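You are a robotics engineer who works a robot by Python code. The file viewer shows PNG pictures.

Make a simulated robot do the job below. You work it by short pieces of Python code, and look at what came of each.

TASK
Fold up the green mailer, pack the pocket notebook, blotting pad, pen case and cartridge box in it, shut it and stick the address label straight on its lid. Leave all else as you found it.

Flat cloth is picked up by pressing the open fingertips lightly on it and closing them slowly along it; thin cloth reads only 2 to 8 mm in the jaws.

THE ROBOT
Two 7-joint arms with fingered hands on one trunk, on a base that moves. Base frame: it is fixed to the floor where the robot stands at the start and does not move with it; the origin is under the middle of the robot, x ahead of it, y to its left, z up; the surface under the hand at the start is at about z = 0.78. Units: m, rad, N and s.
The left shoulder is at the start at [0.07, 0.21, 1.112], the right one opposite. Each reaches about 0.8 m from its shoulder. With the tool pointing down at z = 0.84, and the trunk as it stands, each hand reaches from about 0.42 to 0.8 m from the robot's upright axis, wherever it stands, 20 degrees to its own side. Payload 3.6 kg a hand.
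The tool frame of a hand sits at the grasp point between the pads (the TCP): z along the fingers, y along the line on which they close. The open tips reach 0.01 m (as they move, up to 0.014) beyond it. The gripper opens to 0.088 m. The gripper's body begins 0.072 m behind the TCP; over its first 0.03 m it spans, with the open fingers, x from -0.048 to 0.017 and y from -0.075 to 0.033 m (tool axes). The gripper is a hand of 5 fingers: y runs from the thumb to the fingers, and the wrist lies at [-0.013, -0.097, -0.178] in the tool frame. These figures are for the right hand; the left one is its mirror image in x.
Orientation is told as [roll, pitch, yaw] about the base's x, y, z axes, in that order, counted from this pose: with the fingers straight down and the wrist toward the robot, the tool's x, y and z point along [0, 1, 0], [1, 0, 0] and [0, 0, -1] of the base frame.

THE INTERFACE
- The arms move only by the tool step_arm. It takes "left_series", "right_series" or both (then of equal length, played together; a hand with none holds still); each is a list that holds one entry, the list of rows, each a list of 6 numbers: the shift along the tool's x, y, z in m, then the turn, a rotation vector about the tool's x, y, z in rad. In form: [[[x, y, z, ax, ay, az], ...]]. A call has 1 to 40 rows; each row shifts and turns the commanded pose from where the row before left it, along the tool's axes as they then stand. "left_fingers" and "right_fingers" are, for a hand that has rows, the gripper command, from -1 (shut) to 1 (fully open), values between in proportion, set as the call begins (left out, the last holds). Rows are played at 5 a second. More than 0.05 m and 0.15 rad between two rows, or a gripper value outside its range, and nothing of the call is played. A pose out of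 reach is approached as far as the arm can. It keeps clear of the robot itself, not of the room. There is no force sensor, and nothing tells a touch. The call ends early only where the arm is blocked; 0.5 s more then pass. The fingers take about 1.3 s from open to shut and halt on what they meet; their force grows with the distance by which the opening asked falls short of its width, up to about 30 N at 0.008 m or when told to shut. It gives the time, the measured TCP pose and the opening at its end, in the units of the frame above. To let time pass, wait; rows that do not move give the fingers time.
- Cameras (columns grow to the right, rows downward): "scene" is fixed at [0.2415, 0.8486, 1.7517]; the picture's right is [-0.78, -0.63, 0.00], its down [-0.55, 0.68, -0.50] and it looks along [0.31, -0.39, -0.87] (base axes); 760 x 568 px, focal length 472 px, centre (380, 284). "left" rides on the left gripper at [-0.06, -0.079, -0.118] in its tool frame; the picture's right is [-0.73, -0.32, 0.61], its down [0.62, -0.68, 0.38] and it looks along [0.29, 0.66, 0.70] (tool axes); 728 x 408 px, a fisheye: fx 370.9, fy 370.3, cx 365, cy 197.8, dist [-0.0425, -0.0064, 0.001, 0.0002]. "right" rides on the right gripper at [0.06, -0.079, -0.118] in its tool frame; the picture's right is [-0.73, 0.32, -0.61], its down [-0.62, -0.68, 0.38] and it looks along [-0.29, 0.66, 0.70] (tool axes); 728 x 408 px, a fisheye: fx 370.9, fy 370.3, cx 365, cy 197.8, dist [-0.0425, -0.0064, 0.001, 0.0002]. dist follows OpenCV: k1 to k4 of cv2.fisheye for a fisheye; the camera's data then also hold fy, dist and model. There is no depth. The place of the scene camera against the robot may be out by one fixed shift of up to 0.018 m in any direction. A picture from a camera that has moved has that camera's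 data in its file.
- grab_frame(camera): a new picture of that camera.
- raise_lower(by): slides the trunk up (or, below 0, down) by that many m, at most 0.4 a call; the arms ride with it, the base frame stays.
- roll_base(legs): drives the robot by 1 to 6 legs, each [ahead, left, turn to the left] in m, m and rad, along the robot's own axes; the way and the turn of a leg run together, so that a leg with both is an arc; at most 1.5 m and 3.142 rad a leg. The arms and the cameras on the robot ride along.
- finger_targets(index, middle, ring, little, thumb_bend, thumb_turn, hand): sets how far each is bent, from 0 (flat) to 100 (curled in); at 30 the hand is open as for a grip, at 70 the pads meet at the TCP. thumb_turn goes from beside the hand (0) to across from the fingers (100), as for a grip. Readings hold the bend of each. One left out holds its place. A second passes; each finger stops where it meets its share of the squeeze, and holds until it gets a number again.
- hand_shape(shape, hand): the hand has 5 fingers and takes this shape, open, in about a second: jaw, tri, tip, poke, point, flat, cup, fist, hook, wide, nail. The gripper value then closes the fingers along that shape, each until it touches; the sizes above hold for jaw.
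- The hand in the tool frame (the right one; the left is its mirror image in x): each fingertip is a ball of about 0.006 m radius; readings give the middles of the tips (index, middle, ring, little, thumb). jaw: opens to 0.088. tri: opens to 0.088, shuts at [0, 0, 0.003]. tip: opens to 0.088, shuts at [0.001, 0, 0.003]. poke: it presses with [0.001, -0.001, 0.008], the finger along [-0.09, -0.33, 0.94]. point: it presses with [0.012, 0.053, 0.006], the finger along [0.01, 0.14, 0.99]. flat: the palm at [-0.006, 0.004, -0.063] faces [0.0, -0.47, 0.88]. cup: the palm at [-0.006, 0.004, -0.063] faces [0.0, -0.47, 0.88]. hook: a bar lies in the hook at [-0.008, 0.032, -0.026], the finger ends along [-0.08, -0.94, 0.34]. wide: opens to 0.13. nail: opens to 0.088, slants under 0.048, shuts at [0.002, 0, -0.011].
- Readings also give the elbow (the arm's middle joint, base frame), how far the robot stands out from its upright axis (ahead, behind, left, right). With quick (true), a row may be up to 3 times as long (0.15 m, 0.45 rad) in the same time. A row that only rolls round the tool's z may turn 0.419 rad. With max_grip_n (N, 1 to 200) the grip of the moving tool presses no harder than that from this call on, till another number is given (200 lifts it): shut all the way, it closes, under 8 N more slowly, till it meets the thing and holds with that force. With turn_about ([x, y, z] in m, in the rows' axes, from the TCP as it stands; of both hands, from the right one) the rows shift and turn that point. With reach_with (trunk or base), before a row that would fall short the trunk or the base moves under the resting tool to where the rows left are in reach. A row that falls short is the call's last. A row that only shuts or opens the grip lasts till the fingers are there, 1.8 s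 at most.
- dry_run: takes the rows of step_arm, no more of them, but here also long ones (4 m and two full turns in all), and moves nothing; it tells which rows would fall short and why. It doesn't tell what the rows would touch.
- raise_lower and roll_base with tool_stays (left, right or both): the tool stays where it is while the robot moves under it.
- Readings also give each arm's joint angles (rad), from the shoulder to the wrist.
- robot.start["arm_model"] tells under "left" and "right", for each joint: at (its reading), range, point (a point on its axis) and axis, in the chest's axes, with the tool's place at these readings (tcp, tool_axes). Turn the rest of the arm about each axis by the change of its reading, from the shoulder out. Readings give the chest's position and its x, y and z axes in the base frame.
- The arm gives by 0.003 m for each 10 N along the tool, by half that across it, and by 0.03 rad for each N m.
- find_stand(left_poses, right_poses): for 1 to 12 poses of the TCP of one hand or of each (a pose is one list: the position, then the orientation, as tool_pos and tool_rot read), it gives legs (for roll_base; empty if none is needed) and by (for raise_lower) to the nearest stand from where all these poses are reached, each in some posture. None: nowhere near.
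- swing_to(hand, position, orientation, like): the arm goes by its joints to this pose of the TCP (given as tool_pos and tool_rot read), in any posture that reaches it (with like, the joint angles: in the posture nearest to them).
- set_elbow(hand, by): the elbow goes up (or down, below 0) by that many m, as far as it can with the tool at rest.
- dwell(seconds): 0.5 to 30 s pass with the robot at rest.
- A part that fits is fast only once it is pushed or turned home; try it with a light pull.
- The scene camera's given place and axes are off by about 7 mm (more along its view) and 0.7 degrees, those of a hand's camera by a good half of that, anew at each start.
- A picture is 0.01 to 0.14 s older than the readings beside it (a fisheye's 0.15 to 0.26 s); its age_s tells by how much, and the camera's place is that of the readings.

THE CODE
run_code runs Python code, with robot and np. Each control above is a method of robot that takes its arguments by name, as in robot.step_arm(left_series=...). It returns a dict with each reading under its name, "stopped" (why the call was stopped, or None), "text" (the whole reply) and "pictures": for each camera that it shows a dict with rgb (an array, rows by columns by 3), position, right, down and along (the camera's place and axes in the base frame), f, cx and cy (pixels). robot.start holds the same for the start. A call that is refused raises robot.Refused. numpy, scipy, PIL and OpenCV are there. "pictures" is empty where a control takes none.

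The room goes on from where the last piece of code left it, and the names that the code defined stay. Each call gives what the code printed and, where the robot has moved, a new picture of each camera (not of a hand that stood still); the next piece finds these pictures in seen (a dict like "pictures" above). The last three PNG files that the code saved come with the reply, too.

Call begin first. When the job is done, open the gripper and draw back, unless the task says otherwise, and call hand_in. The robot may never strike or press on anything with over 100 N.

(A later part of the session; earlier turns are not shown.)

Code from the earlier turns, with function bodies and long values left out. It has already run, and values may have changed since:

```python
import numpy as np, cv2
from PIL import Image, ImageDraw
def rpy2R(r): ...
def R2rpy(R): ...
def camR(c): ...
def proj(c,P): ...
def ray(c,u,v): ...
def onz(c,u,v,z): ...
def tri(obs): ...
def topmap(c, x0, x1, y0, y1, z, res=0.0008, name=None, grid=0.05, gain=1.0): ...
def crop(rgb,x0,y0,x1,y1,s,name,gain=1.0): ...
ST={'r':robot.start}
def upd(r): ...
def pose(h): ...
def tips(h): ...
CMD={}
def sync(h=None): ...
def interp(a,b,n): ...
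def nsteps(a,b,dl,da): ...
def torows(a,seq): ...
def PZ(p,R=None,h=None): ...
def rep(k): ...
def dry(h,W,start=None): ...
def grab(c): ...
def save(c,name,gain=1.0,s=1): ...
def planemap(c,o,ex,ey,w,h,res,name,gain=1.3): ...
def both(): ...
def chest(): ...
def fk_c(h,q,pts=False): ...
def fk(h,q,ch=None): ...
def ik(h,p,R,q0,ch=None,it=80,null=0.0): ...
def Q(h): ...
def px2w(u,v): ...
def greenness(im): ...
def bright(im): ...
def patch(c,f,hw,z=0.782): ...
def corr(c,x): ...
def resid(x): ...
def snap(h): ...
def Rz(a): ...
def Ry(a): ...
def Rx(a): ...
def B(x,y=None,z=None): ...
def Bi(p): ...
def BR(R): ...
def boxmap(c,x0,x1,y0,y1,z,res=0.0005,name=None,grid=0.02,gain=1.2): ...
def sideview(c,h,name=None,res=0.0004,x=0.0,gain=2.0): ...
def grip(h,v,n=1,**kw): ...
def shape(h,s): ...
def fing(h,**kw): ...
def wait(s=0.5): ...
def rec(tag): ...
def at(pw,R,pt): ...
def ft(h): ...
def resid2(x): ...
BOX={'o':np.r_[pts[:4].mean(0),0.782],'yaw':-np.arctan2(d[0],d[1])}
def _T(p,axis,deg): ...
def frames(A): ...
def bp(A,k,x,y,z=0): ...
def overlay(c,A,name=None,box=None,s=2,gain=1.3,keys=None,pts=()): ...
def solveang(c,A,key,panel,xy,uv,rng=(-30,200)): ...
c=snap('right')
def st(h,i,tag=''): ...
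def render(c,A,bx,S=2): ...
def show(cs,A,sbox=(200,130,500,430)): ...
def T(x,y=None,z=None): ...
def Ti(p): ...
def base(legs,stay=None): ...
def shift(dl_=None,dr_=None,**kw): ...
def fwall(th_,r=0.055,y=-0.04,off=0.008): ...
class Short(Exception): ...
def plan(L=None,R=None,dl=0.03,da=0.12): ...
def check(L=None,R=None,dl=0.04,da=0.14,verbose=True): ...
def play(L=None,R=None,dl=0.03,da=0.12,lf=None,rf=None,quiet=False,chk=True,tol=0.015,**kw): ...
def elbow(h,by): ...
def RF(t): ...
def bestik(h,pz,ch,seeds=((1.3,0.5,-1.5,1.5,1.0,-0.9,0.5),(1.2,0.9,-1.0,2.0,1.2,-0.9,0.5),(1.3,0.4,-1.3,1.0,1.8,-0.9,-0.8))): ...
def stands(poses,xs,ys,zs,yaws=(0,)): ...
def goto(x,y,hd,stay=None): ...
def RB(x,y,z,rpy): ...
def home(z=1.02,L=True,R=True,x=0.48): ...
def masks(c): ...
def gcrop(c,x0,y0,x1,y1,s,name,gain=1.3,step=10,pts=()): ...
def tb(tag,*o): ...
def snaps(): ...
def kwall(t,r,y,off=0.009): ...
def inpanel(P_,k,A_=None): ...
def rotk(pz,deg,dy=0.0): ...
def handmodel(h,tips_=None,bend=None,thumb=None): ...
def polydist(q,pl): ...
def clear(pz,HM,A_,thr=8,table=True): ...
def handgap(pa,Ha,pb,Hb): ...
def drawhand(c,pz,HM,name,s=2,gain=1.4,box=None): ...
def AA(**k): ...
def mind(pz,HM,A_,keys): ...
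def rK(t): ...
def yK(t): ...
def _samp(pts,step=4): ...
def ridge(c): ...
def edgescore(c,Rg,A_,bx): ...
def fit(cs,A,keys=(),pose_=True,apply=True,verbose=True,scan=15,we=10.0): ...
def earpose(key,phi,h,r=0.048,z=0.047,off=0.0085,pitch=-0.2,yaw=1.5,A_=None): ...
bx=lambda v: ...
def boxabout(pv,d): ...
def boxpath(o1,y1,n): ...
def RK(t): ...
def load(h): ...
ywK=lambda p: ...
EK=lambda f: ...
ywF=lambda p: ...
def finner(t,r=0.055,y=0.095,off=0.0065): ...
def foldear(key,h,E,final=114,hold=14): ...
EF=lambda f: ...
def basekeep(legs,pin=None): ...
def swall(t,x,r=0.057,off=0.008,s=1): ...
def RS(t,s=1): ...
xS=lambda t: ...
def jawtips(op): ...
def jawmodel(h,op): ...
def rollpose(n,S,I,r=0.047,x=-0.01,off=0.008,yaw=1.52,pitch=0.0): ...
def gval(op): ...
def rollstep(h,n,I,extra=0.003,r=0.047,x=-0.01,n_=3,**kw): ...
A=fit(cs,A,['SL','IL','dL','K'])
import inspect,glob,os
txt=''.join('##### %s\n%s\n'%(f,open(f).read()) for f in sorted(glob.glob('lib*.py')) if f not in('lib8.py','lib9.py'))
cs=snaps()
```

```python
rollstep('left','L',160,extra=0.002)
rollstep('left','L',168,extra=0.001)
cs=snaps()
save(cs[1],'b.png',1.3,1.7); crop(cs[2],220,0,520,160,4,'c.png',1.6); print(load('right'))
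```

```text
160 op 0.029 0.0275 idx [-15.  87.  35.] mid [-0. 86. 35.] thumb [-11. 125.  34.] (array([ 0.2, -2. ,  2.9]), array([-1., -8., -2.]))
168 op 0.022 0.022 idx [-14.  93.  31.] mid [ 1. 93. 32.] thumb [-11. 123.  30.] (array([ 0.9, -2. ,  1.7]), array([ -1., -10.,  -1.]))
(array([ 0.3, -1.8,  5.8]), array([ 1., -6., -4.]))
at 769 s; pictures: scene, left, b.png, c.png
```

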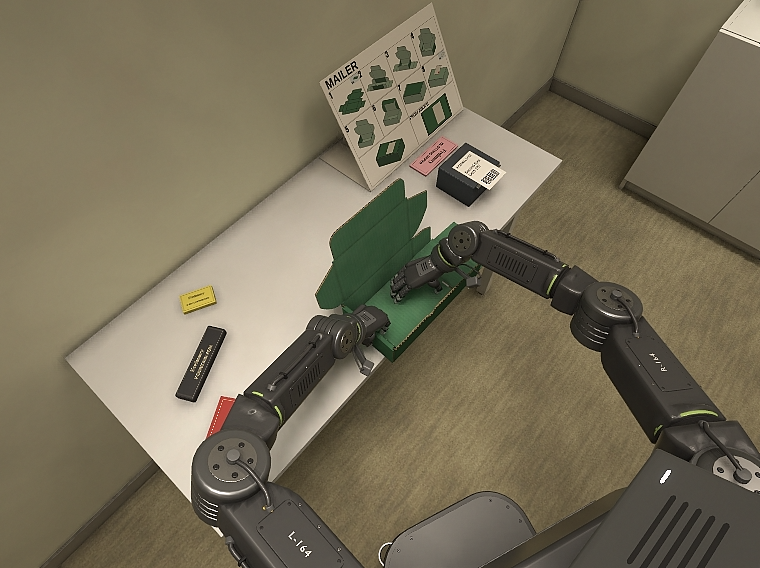

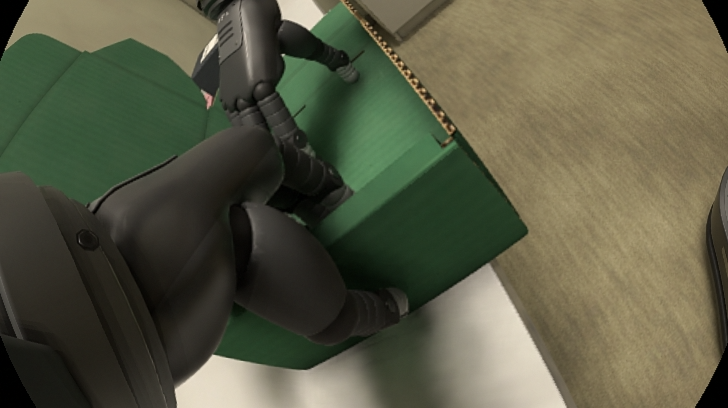

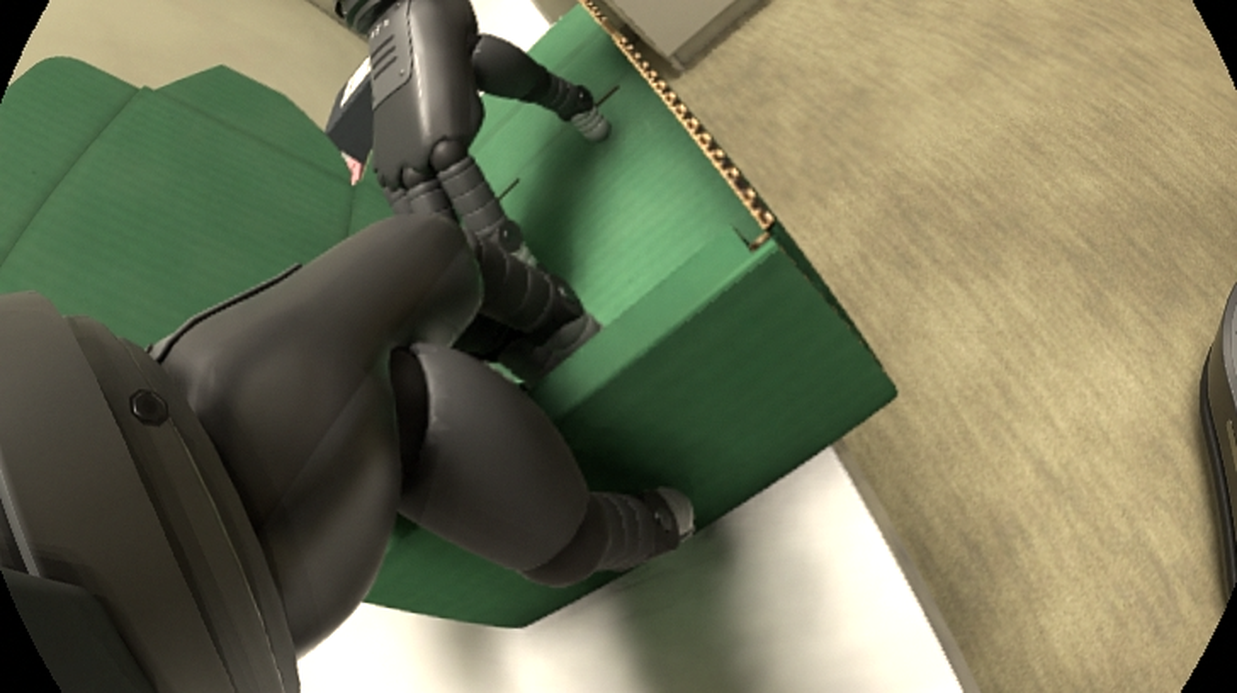

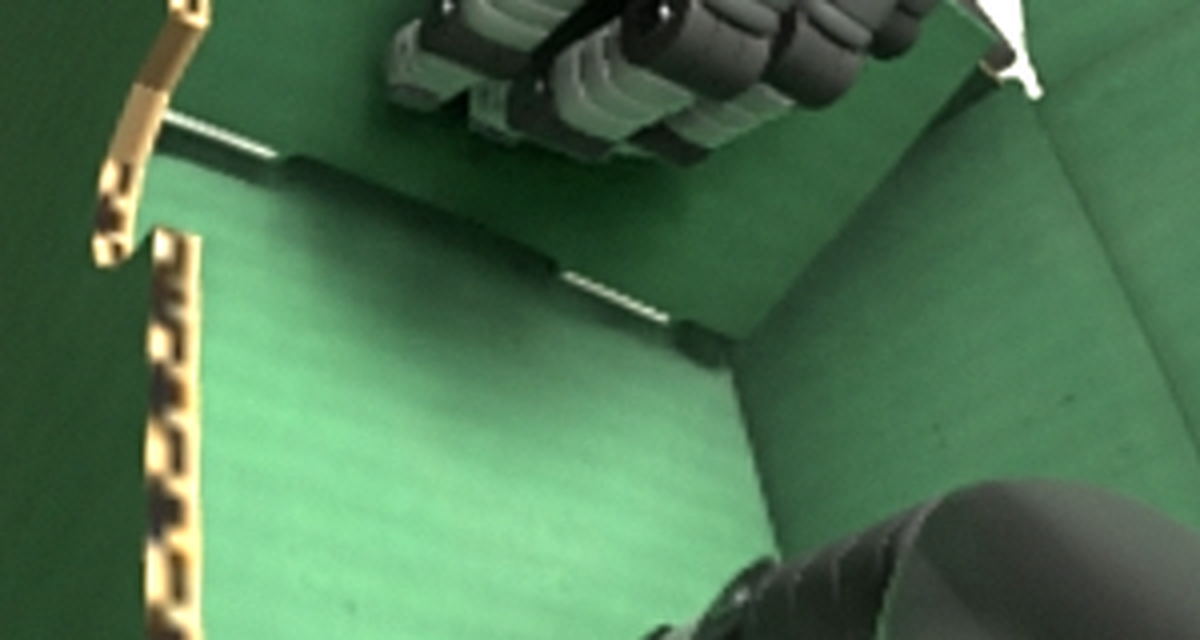

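```python
rollstep('left','L',174,extra=0.0005)
cs=snaps(); crop(cs[2],220,0,520,160,4,'a.png',1.6)
rollstep('left','L',180,extra=0.0)
cs=snaps()
save(cs[1],'b.png',1.3,1.7); crop(cs[2],220,0,520,160,4,'c.png',1.6); print(load('right'))
```

```text
174 op 0.017 0.0179 idx [-15.  97.  28.] mid [-1. 96. 29.] thumb [-11. 123.  28.] (array([ 0.5, -2.5,  0.4]), array([-1., -8., -2.]))
180 op 0.012 0.0149 idx [-14. 103.  27.] mid [ -0. 102.  28.] thumb [ -8. 123.  27.] (array([ 0.6, -1.7, -0.1]), array([-1., -8., -2.]))
(array([ 0.6, -1.3,  5.1]), array([ 1., -7., -7.]))
at 776 s; pictures: scene, left, a.png, b.png, c.png
```

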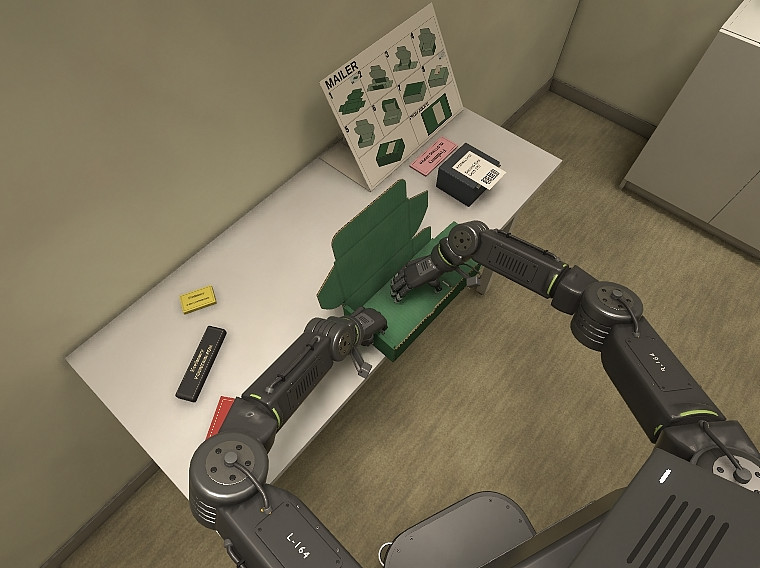

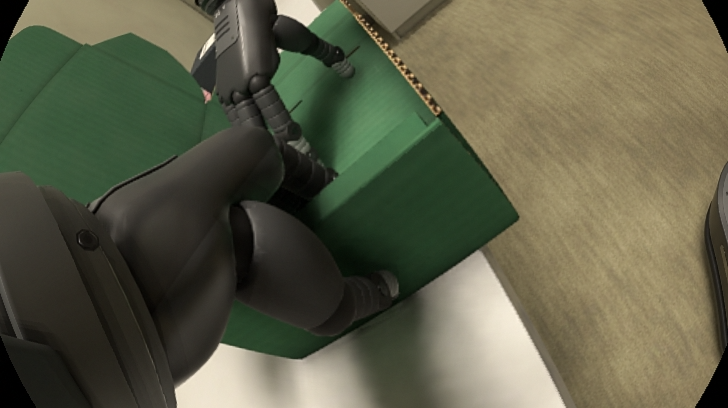

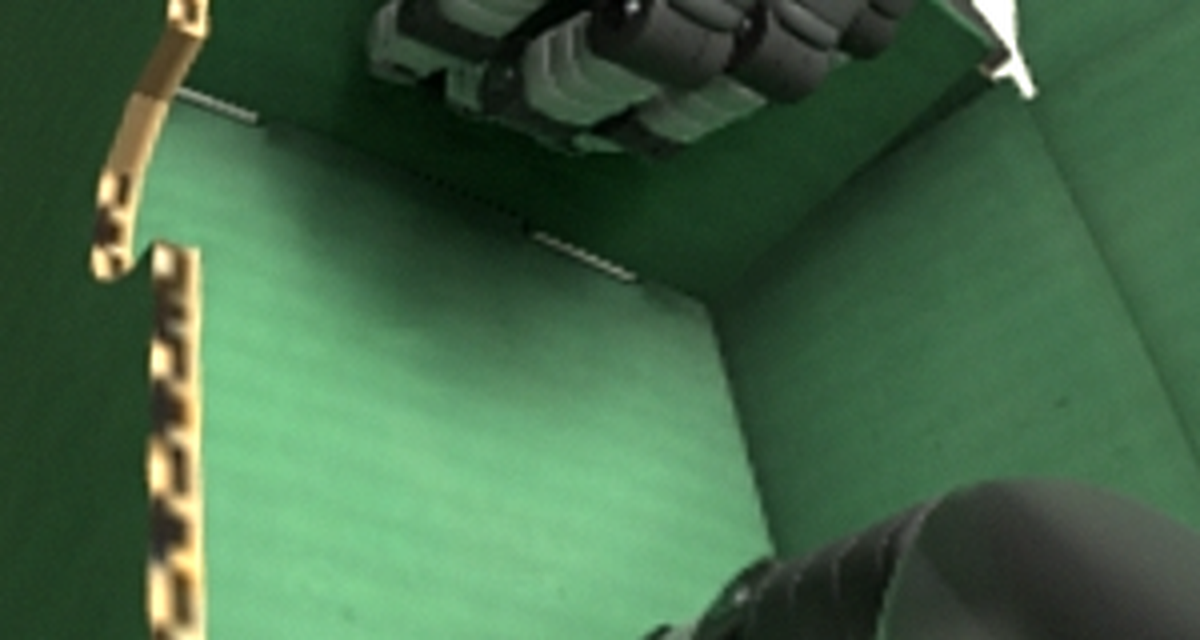

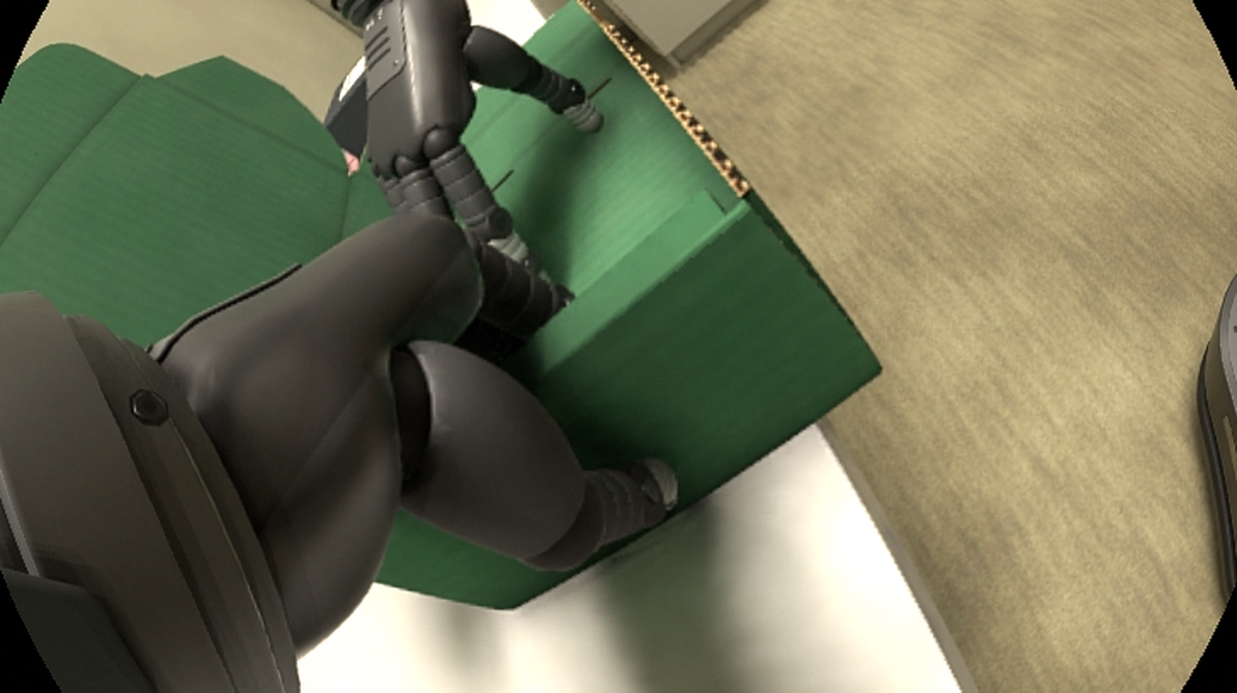

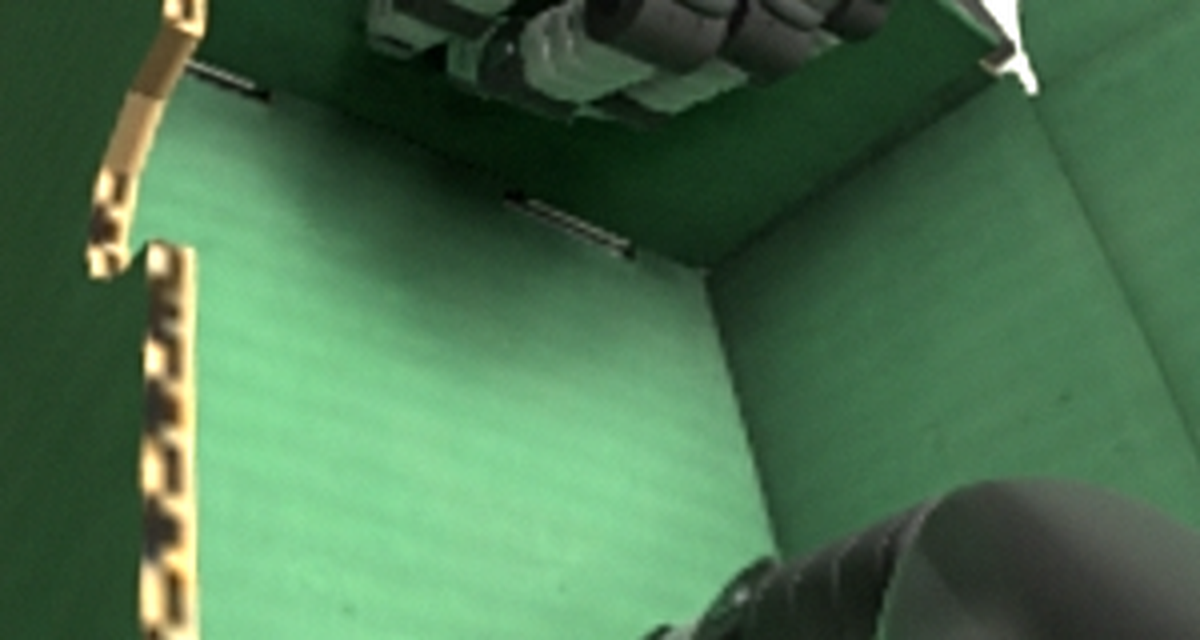

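```python
p,R=CMD['left']
play(L=(p+BR(np.eye(3))@np.array([0,0.002,-0.002]),R),lf=gval(0.006),dl=0.001,quiet=True)
wait(1)
print(ST['r']['left_grip_width'],np.round(Bi(tips('left'))*1000),load('left'))
cs=snaps()
save(cs[1],'b.png',1.3,1.7); crop(cs[2],250,0,430,90,7,'c.png',2.2); print(load('right'))
```

```text
0.0081 [[-15. 105.  27.]
 [  0. 105.  26.]
 [ 13. 105.  30.]
 [ 27. 106.  40.]
 [-10. 122.  26.]] (array([ 0.9, -3.3,  2. ]), array([-0., -8., -7.]))
(array([ 0.5, -1.3,  4.9]), array([ 2., -5., -5.]))
at 781 s; pictures: scene, left, b.png, c.png
```

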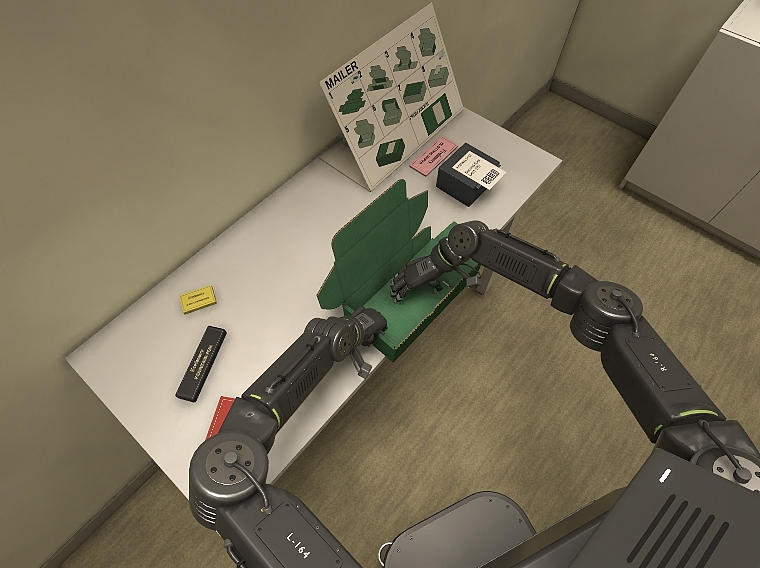

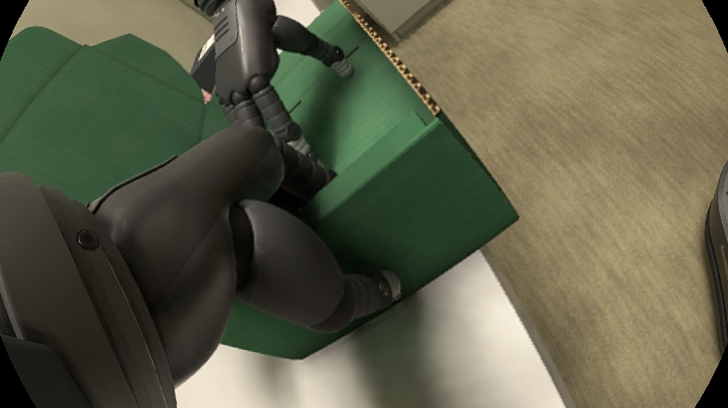

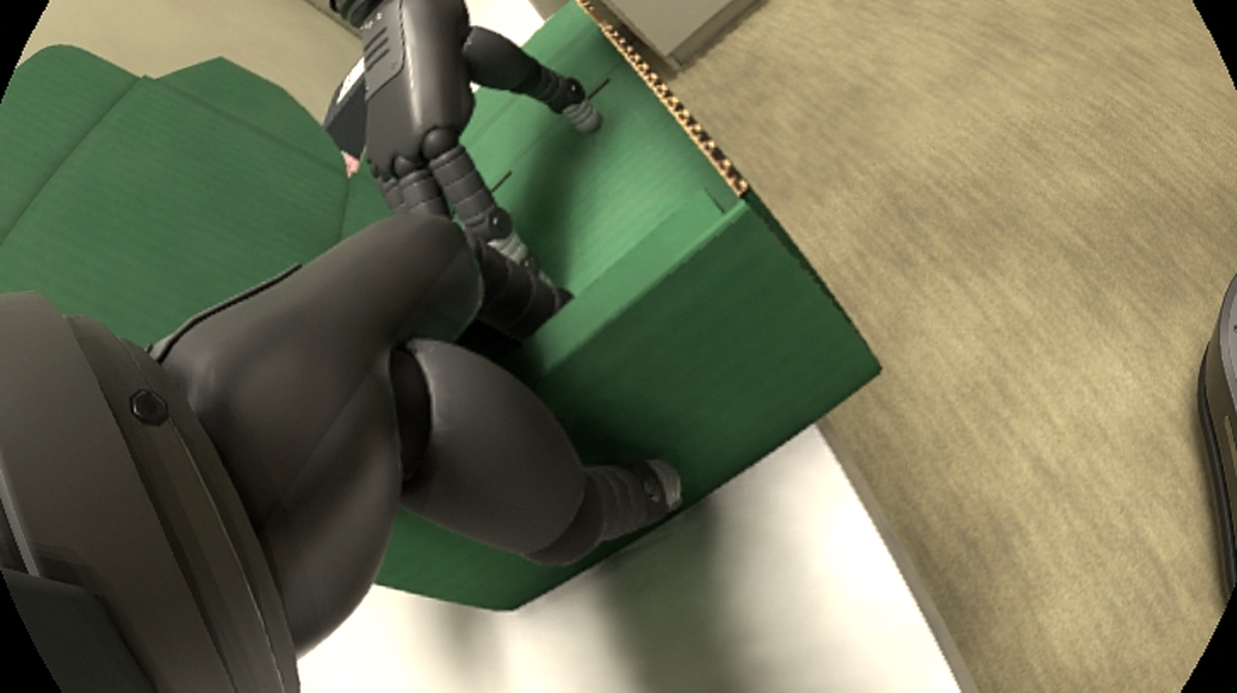

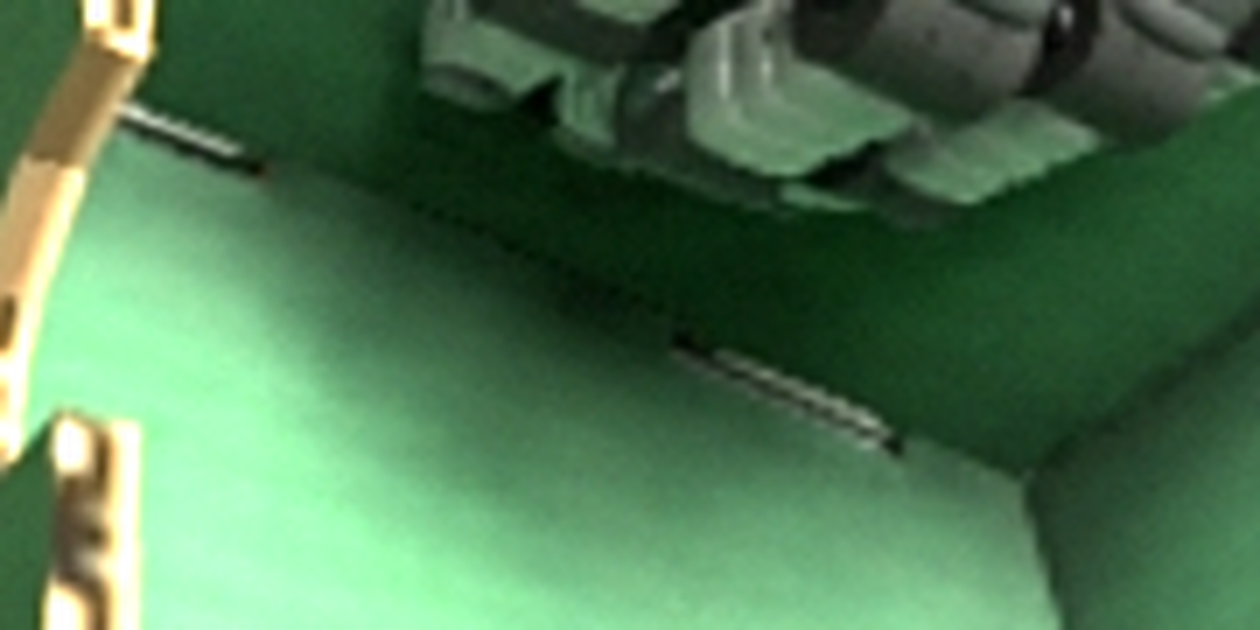

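```python
wait(12)
p,R=pose('left')
pz=(B(Bi(CMD['left'][0])*[1,0,1]+[0,0.1135,0]),CMD['left'][1])
play(L=pz,lf=gval(0.035),dl=0.002,quiet=True); wait(1.5)
print(ST['r']['left_grip_width'],np.round(Bi(tips('left'))*1000),load('left'))
cs=snaps()
save(cs[1],'b.png',1.3,1.7); crop(cs[2],250,0,430,90,7,'c.png',2.2); print(load('right'))
```

```text
0.0351 [[-15.  88.  26.]
 [ -1.  89.  26.]
 [ 14.  88.  29.]
 [ 26.  88.  40.]
 [-12. 135.  24.]] (array([-0.5, -2.1,  0.5]), array([-2., -8., -4.]))
(array([ 0.4, -0.9,  5.1]), array([ 5., -8., -7.]))
at 798 s; pictures: scene, left, b.png, c.png
```

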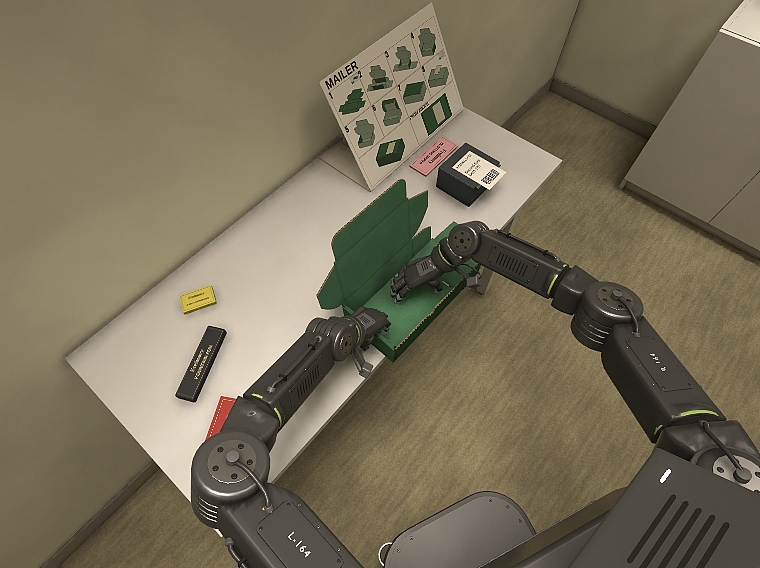

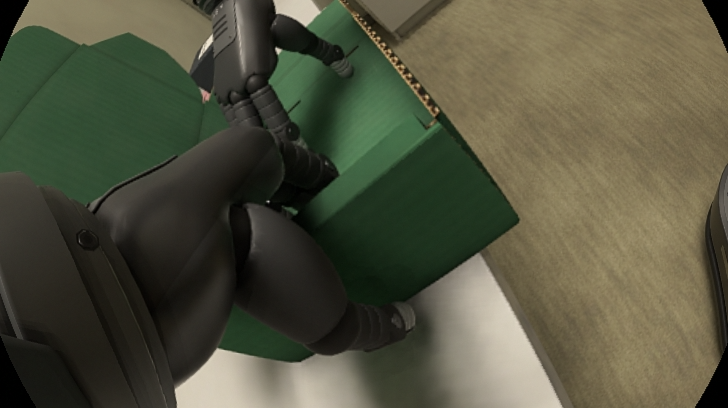

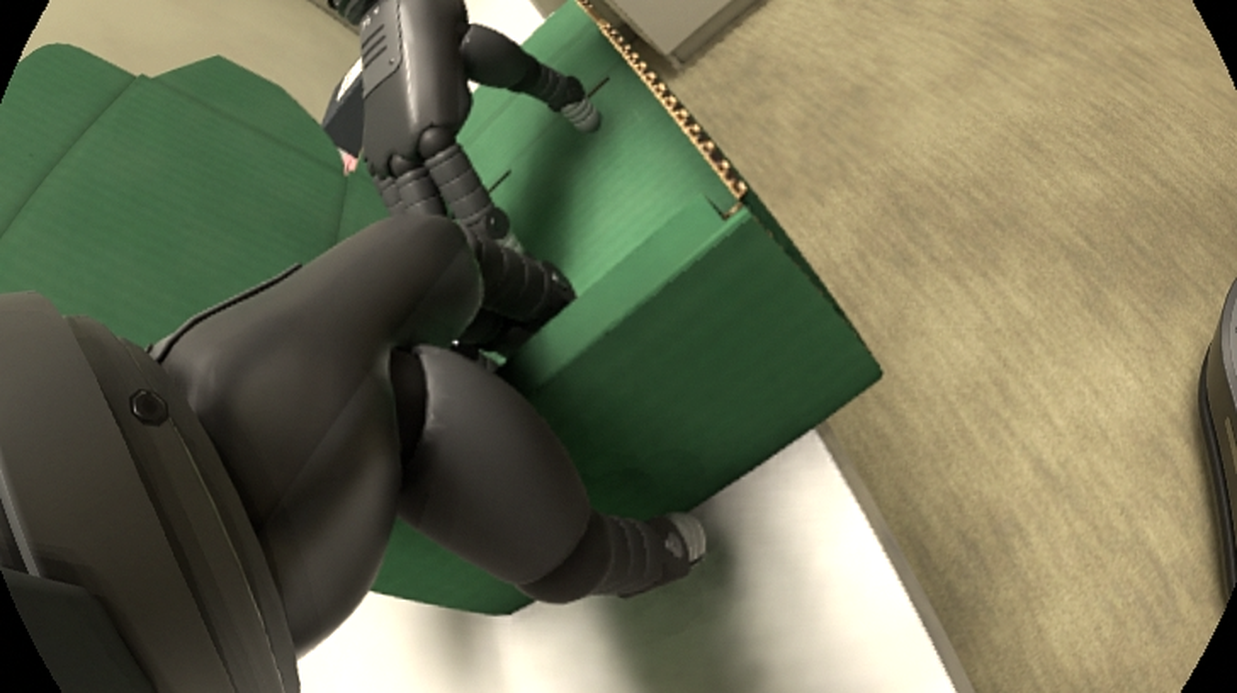

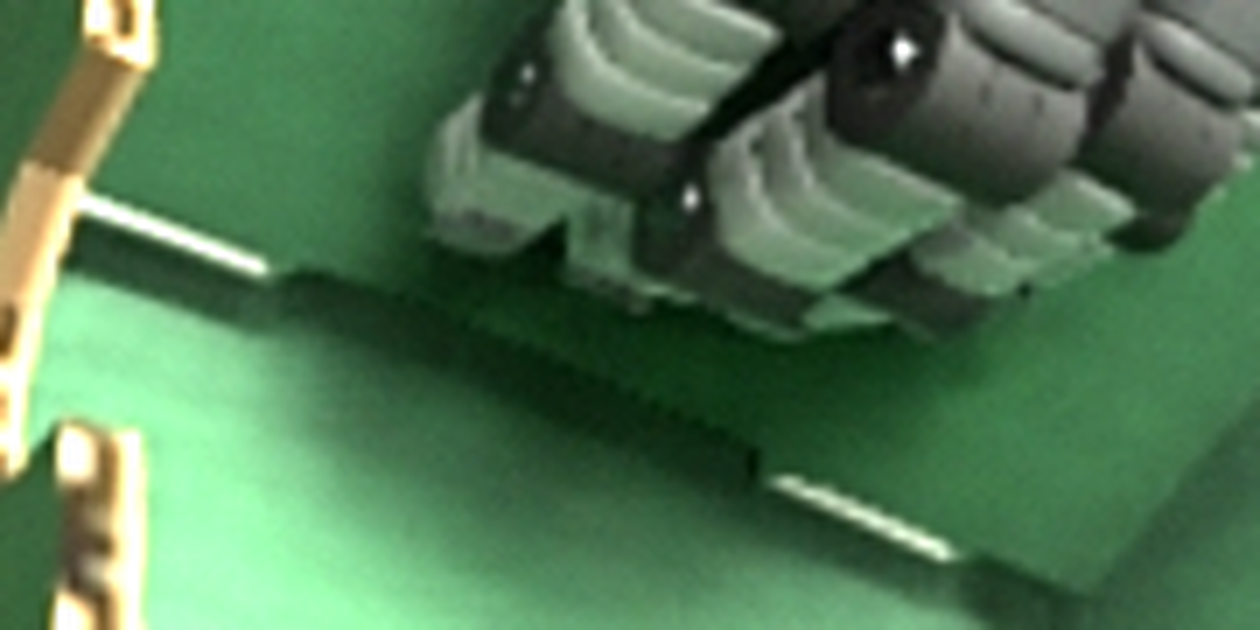

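```python
Rr=CMD['left'][1]; p0=Bi(CMD['left'][0]); print(p0)
play(L=(B(p0[0],0.115,p0[2]+0.002),Rr),lf=gval(0.003),dl=0.001,quiet=True); wait(1.5)
print(ST['r']['left_grip_width'],np.round(Bi(tips('left'))*1000),load('left'))
ims=[]
def tabpic(h='right',box=(250,0,430,90),s=5):
    wait(0.5); c=snap(h); a=np.clip(np.asarray(c['rgb'])*2.2,0,255).astype(np.uint8)
    return Image.fromarray(a).crop(box).resize(((box[2]-box[0])*s,(box[3]-box[1])*s),Image.LANCZOS)
def stack(ims,name,cols=1):
    w,h=ims[0].size; n=len(ims); I=Image.new('RGB',(w*cols,h*((n+cols-1)//cols)))
    for i,m in enumerate(ims): I.paste(m,(w*(i%cols),h*(i//cols)))
    I.save(name)
ims.append(tabpic())
for dz in (-0.002,-0.005,-0.008):
    play(L=(B(p0[0],0.115,p0[2]+dz),Rr),dl=0.002,quiet=True)
    print(dz,ST['r']['left_grip_width'],np.round(Bi(tips('left'))*1000)[[0,1,4]].tolist(),load('left')); ims.append(tabpic())
stack(ims,'a.png',2)
```

```text
[-0.0106  0.1135  0.0272]
0.0123 [[-13. 102.  27.]
 [ -2. 102.  27.]
 [ 12. 102.  29.]
 [ 23. 100.  39.]
 [-10. 119.  27.]] (array([-0.8, -0.4, -1.1]), array([-1., -5., -8.]))
-0.002 0.0124 [[-13.0, 102.0, 26.0], [-2.0, 102.0, 28.0], [-11.0, 118.0, 26.0]] (array([-1. , -0.7,  2.1]), array([-2., -7., -7.]))
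-0.005 0.0123 [[-16.0, 103.0, 26.0], [1.0, 102.0, 27.0], [-8.0, 119.0, 26.0]] (array([ 1.9, -0.8,  4.6]), array([-3., -9., -3.]))
-0.008 0.0124 [[-16.0, 102.0, 25.0], [1.0, 102.0, 26.0], [-9.0, 118.0, 24.0]] (array([ 1.4, -1.3,  6.5]), array([-5., -7., -5.]))
at 810 s; pictures: scene, left, a.png
```

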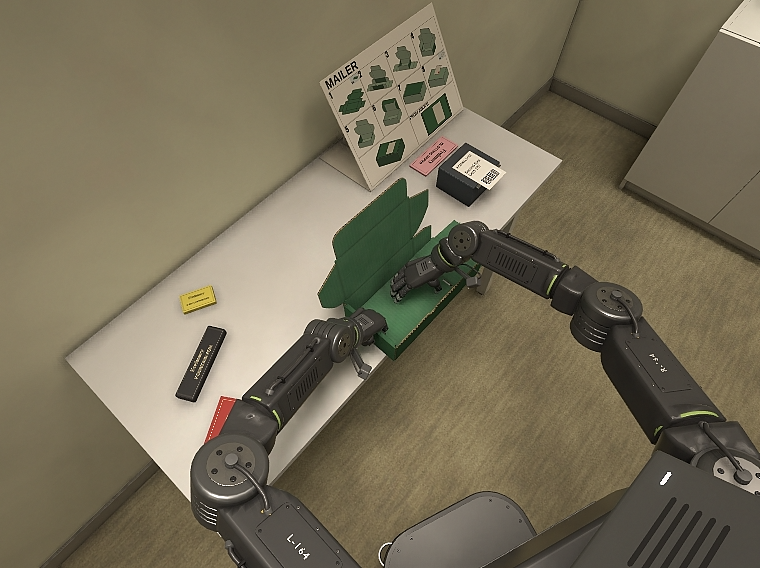

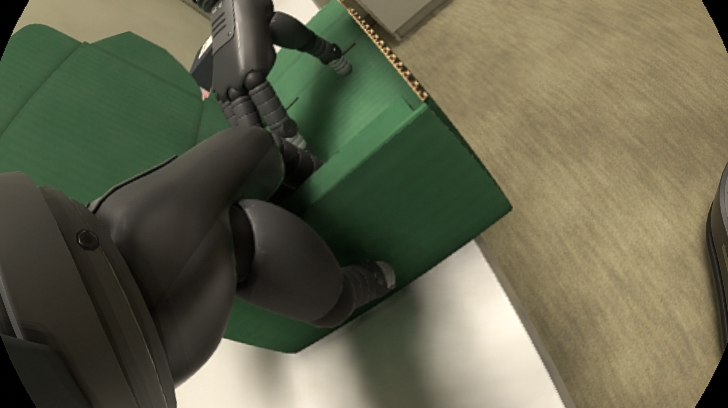

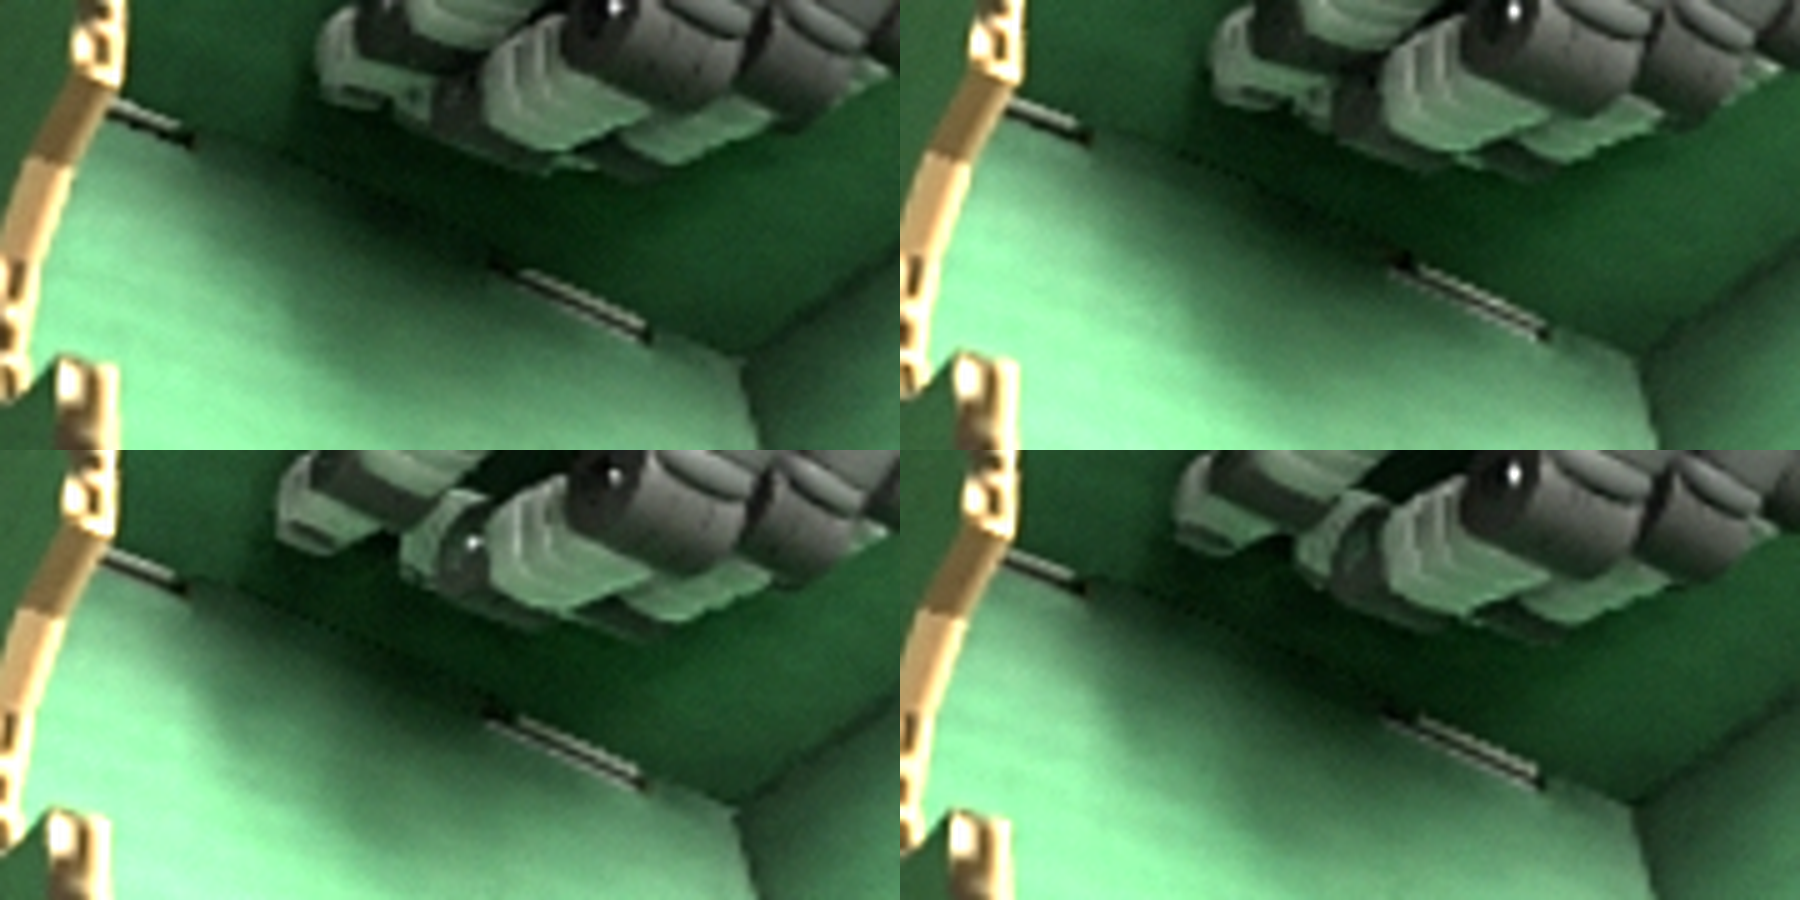

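```python
play(L=(B(p0[0],0.115,p0[2]-0.002),Rr),dl=0.002,quiet=True)
cs=snaps()
A.update(SL=90,IL=180,dL=0)
A.update(fit(cs,A,['F','K','lid'],scan=6))
print(np.round(Bi(tips('left'))*1000),np.round(np.array(ft('left'))*1000,1),ST['r']['left_bend'],load('left'))
print(Bi(cs[2]['position']),Bi(cs[1]['position']))
overlay(cs[2],A,'a.png',(230,0,500,130),6,gain=2.0)
overlay(cs[1],A,'b.png',(330,50,540,260),5,gain=1.6)
crop(cs[2],380,370,480,408,10,'c.png',1.5)
```

```text
box [ 0.5041  0.4259 -0.0652] {'F': 89.7, 'K': 84.5, 'lid': -1.1}
[[-14. 104.  24.]
 [ -1. 104.  27.]
 [ 14. 103.  29.]
 [ 25. 104.  39.]
 [ -9. 121.  25.]] [[ -5.7  12.    3.1]
 [  8.1  13.2   0.1]
 [ 22.8  14.5  -2.1]
 [ 33.4  14.7 -11.5]
 [  0.8  -4.7   1. ]] [66.0, 67.0, 65.0, 65.0, 69.0, 100.0] (array([ 1.1, -1.9,  1. ]), array([-2., -6., -6.]))
[-0.1005 -0.0715  0.1271] [-0.0764  0.2017  0.1425]
at 814 s; pictures: scene, a.png, b.png, c.png
```

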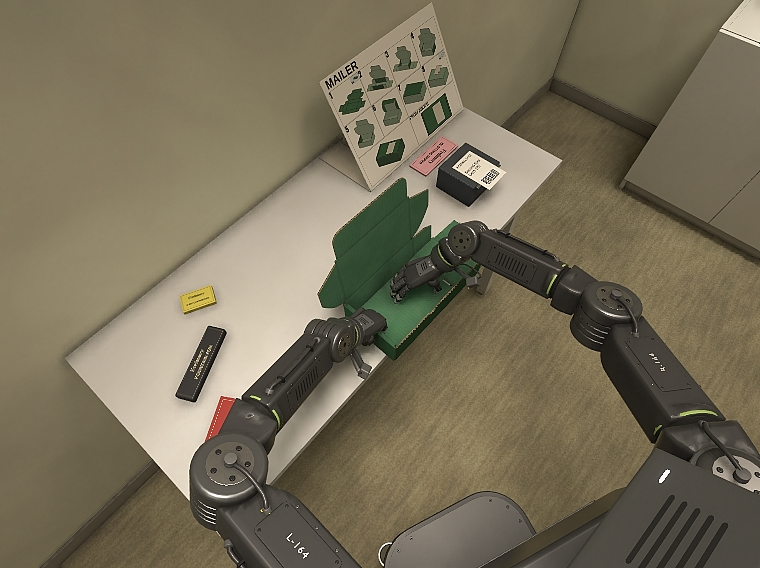

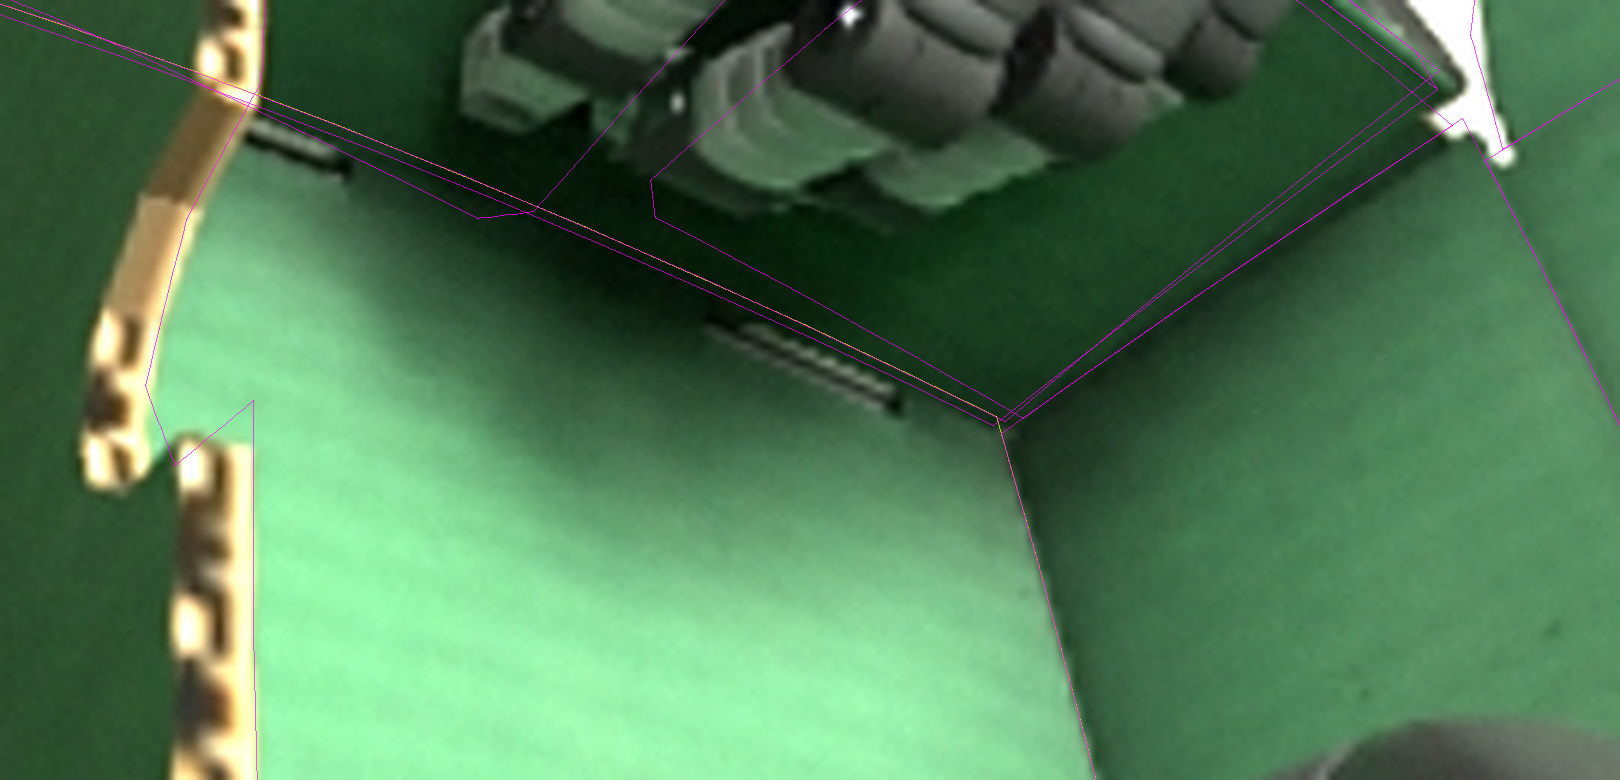

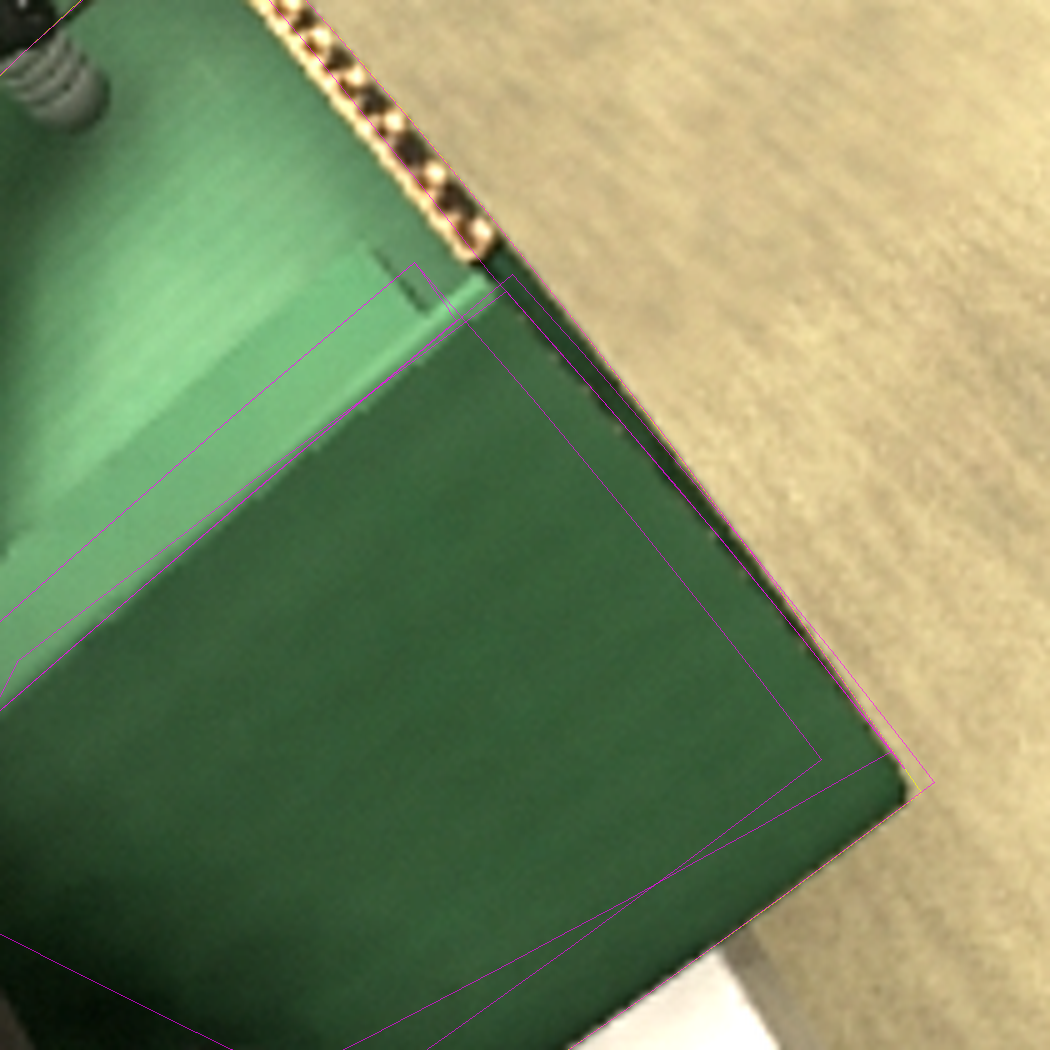

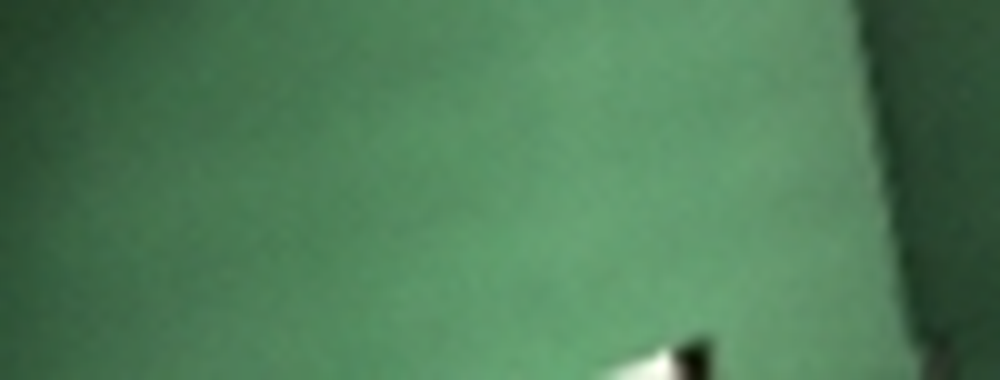

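```python
pR,RR=CMD['right']; PIN=(pR.copy(),RR.copy())
play(R=[(pR+[0,0,0.015],RR),(pR+[0,0,0.012]+BR(np.eye(3))@np.array([0.01,-0.11,0]),RR)],dl=0.02)
wait(0.5); c=snap('right')
save(c,'a.png',1.3,1.7)
boxmap(c,-0.075,0.075,-0.135,-0.09,0,res=0.00012,name='b.png',grid=0.01,gain=1.4)
print(Bi(c['position']))
```

```text
Traceback (most recent call last):
  File "code98", line 2, in <module>
    play(R=[(pR+[0,0,0.015],RR),(pR+[0,0,0.012]+BR(np.eye(3))@np.array([0.01,-0.11,0]),RR)],dl=0.02)
    ~~~~^^^^^^^^^^^^^^^^^^^^^^^^^^^^^^^^^^^^^^^^^^^^^^^^^^^^^^^^^^^^^^^^^^^^^^^^^^^^^^^^^^^^^^^^^^^^
Short: dry run: {'right hand would fall short': 'row 5, 6, 7 (row 5: the arm is stretched; short by 0.009 m and 0.0 rad; no clear posture reaches the last pose from here; it does with the base 0.1 m ahead and 0.0 to the left; it does with the tool turned by [-0.314, -0.419, -0.017] rad about the base axes; with reach_with the robot looks for a place from which the rows are in reach)'}
at 816 s; pictures: scene
```

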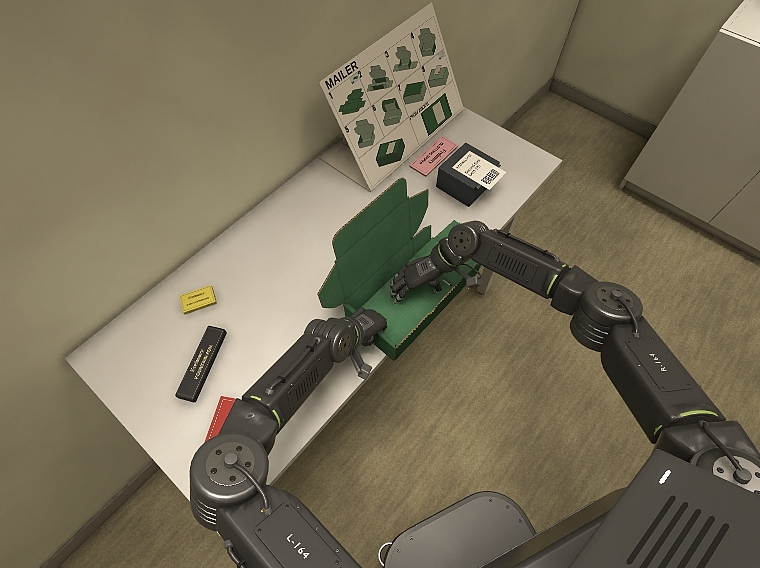

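```python
play(R=[(pR+[0,0,0.018],RR),(pR+[0,0,0.018]+BR(np.eye(3))@np.array([0.005,-0.035,0]),BR(rpy2R([0,-0.02,0.85])))],dl=0.02)
wait(0.5); c=snap('right')
save(c,'a.png',1.3,1.7)
boxmap(c,0.0,0.075,-0.135,-0.09,0,res=0.0001,name='b.png',grid=0.01,gain=1.4)
print(Bi(c['position']))
```

```text
right pos [0.5005 0.3546 0.8024] rpy [ 0.001 -0.023  0.785] err [ 0.  -0.4 -0.6] mm [ 0.003 -0.001  0.   ] w 0.0807 q [ 1.24  0.42 -1.35  0.81  1.88 -1.03 -1.07]
[-0.098  -0.0942  0.1393]
at 820 s; pictures: scene, right, a.png, b.png
```

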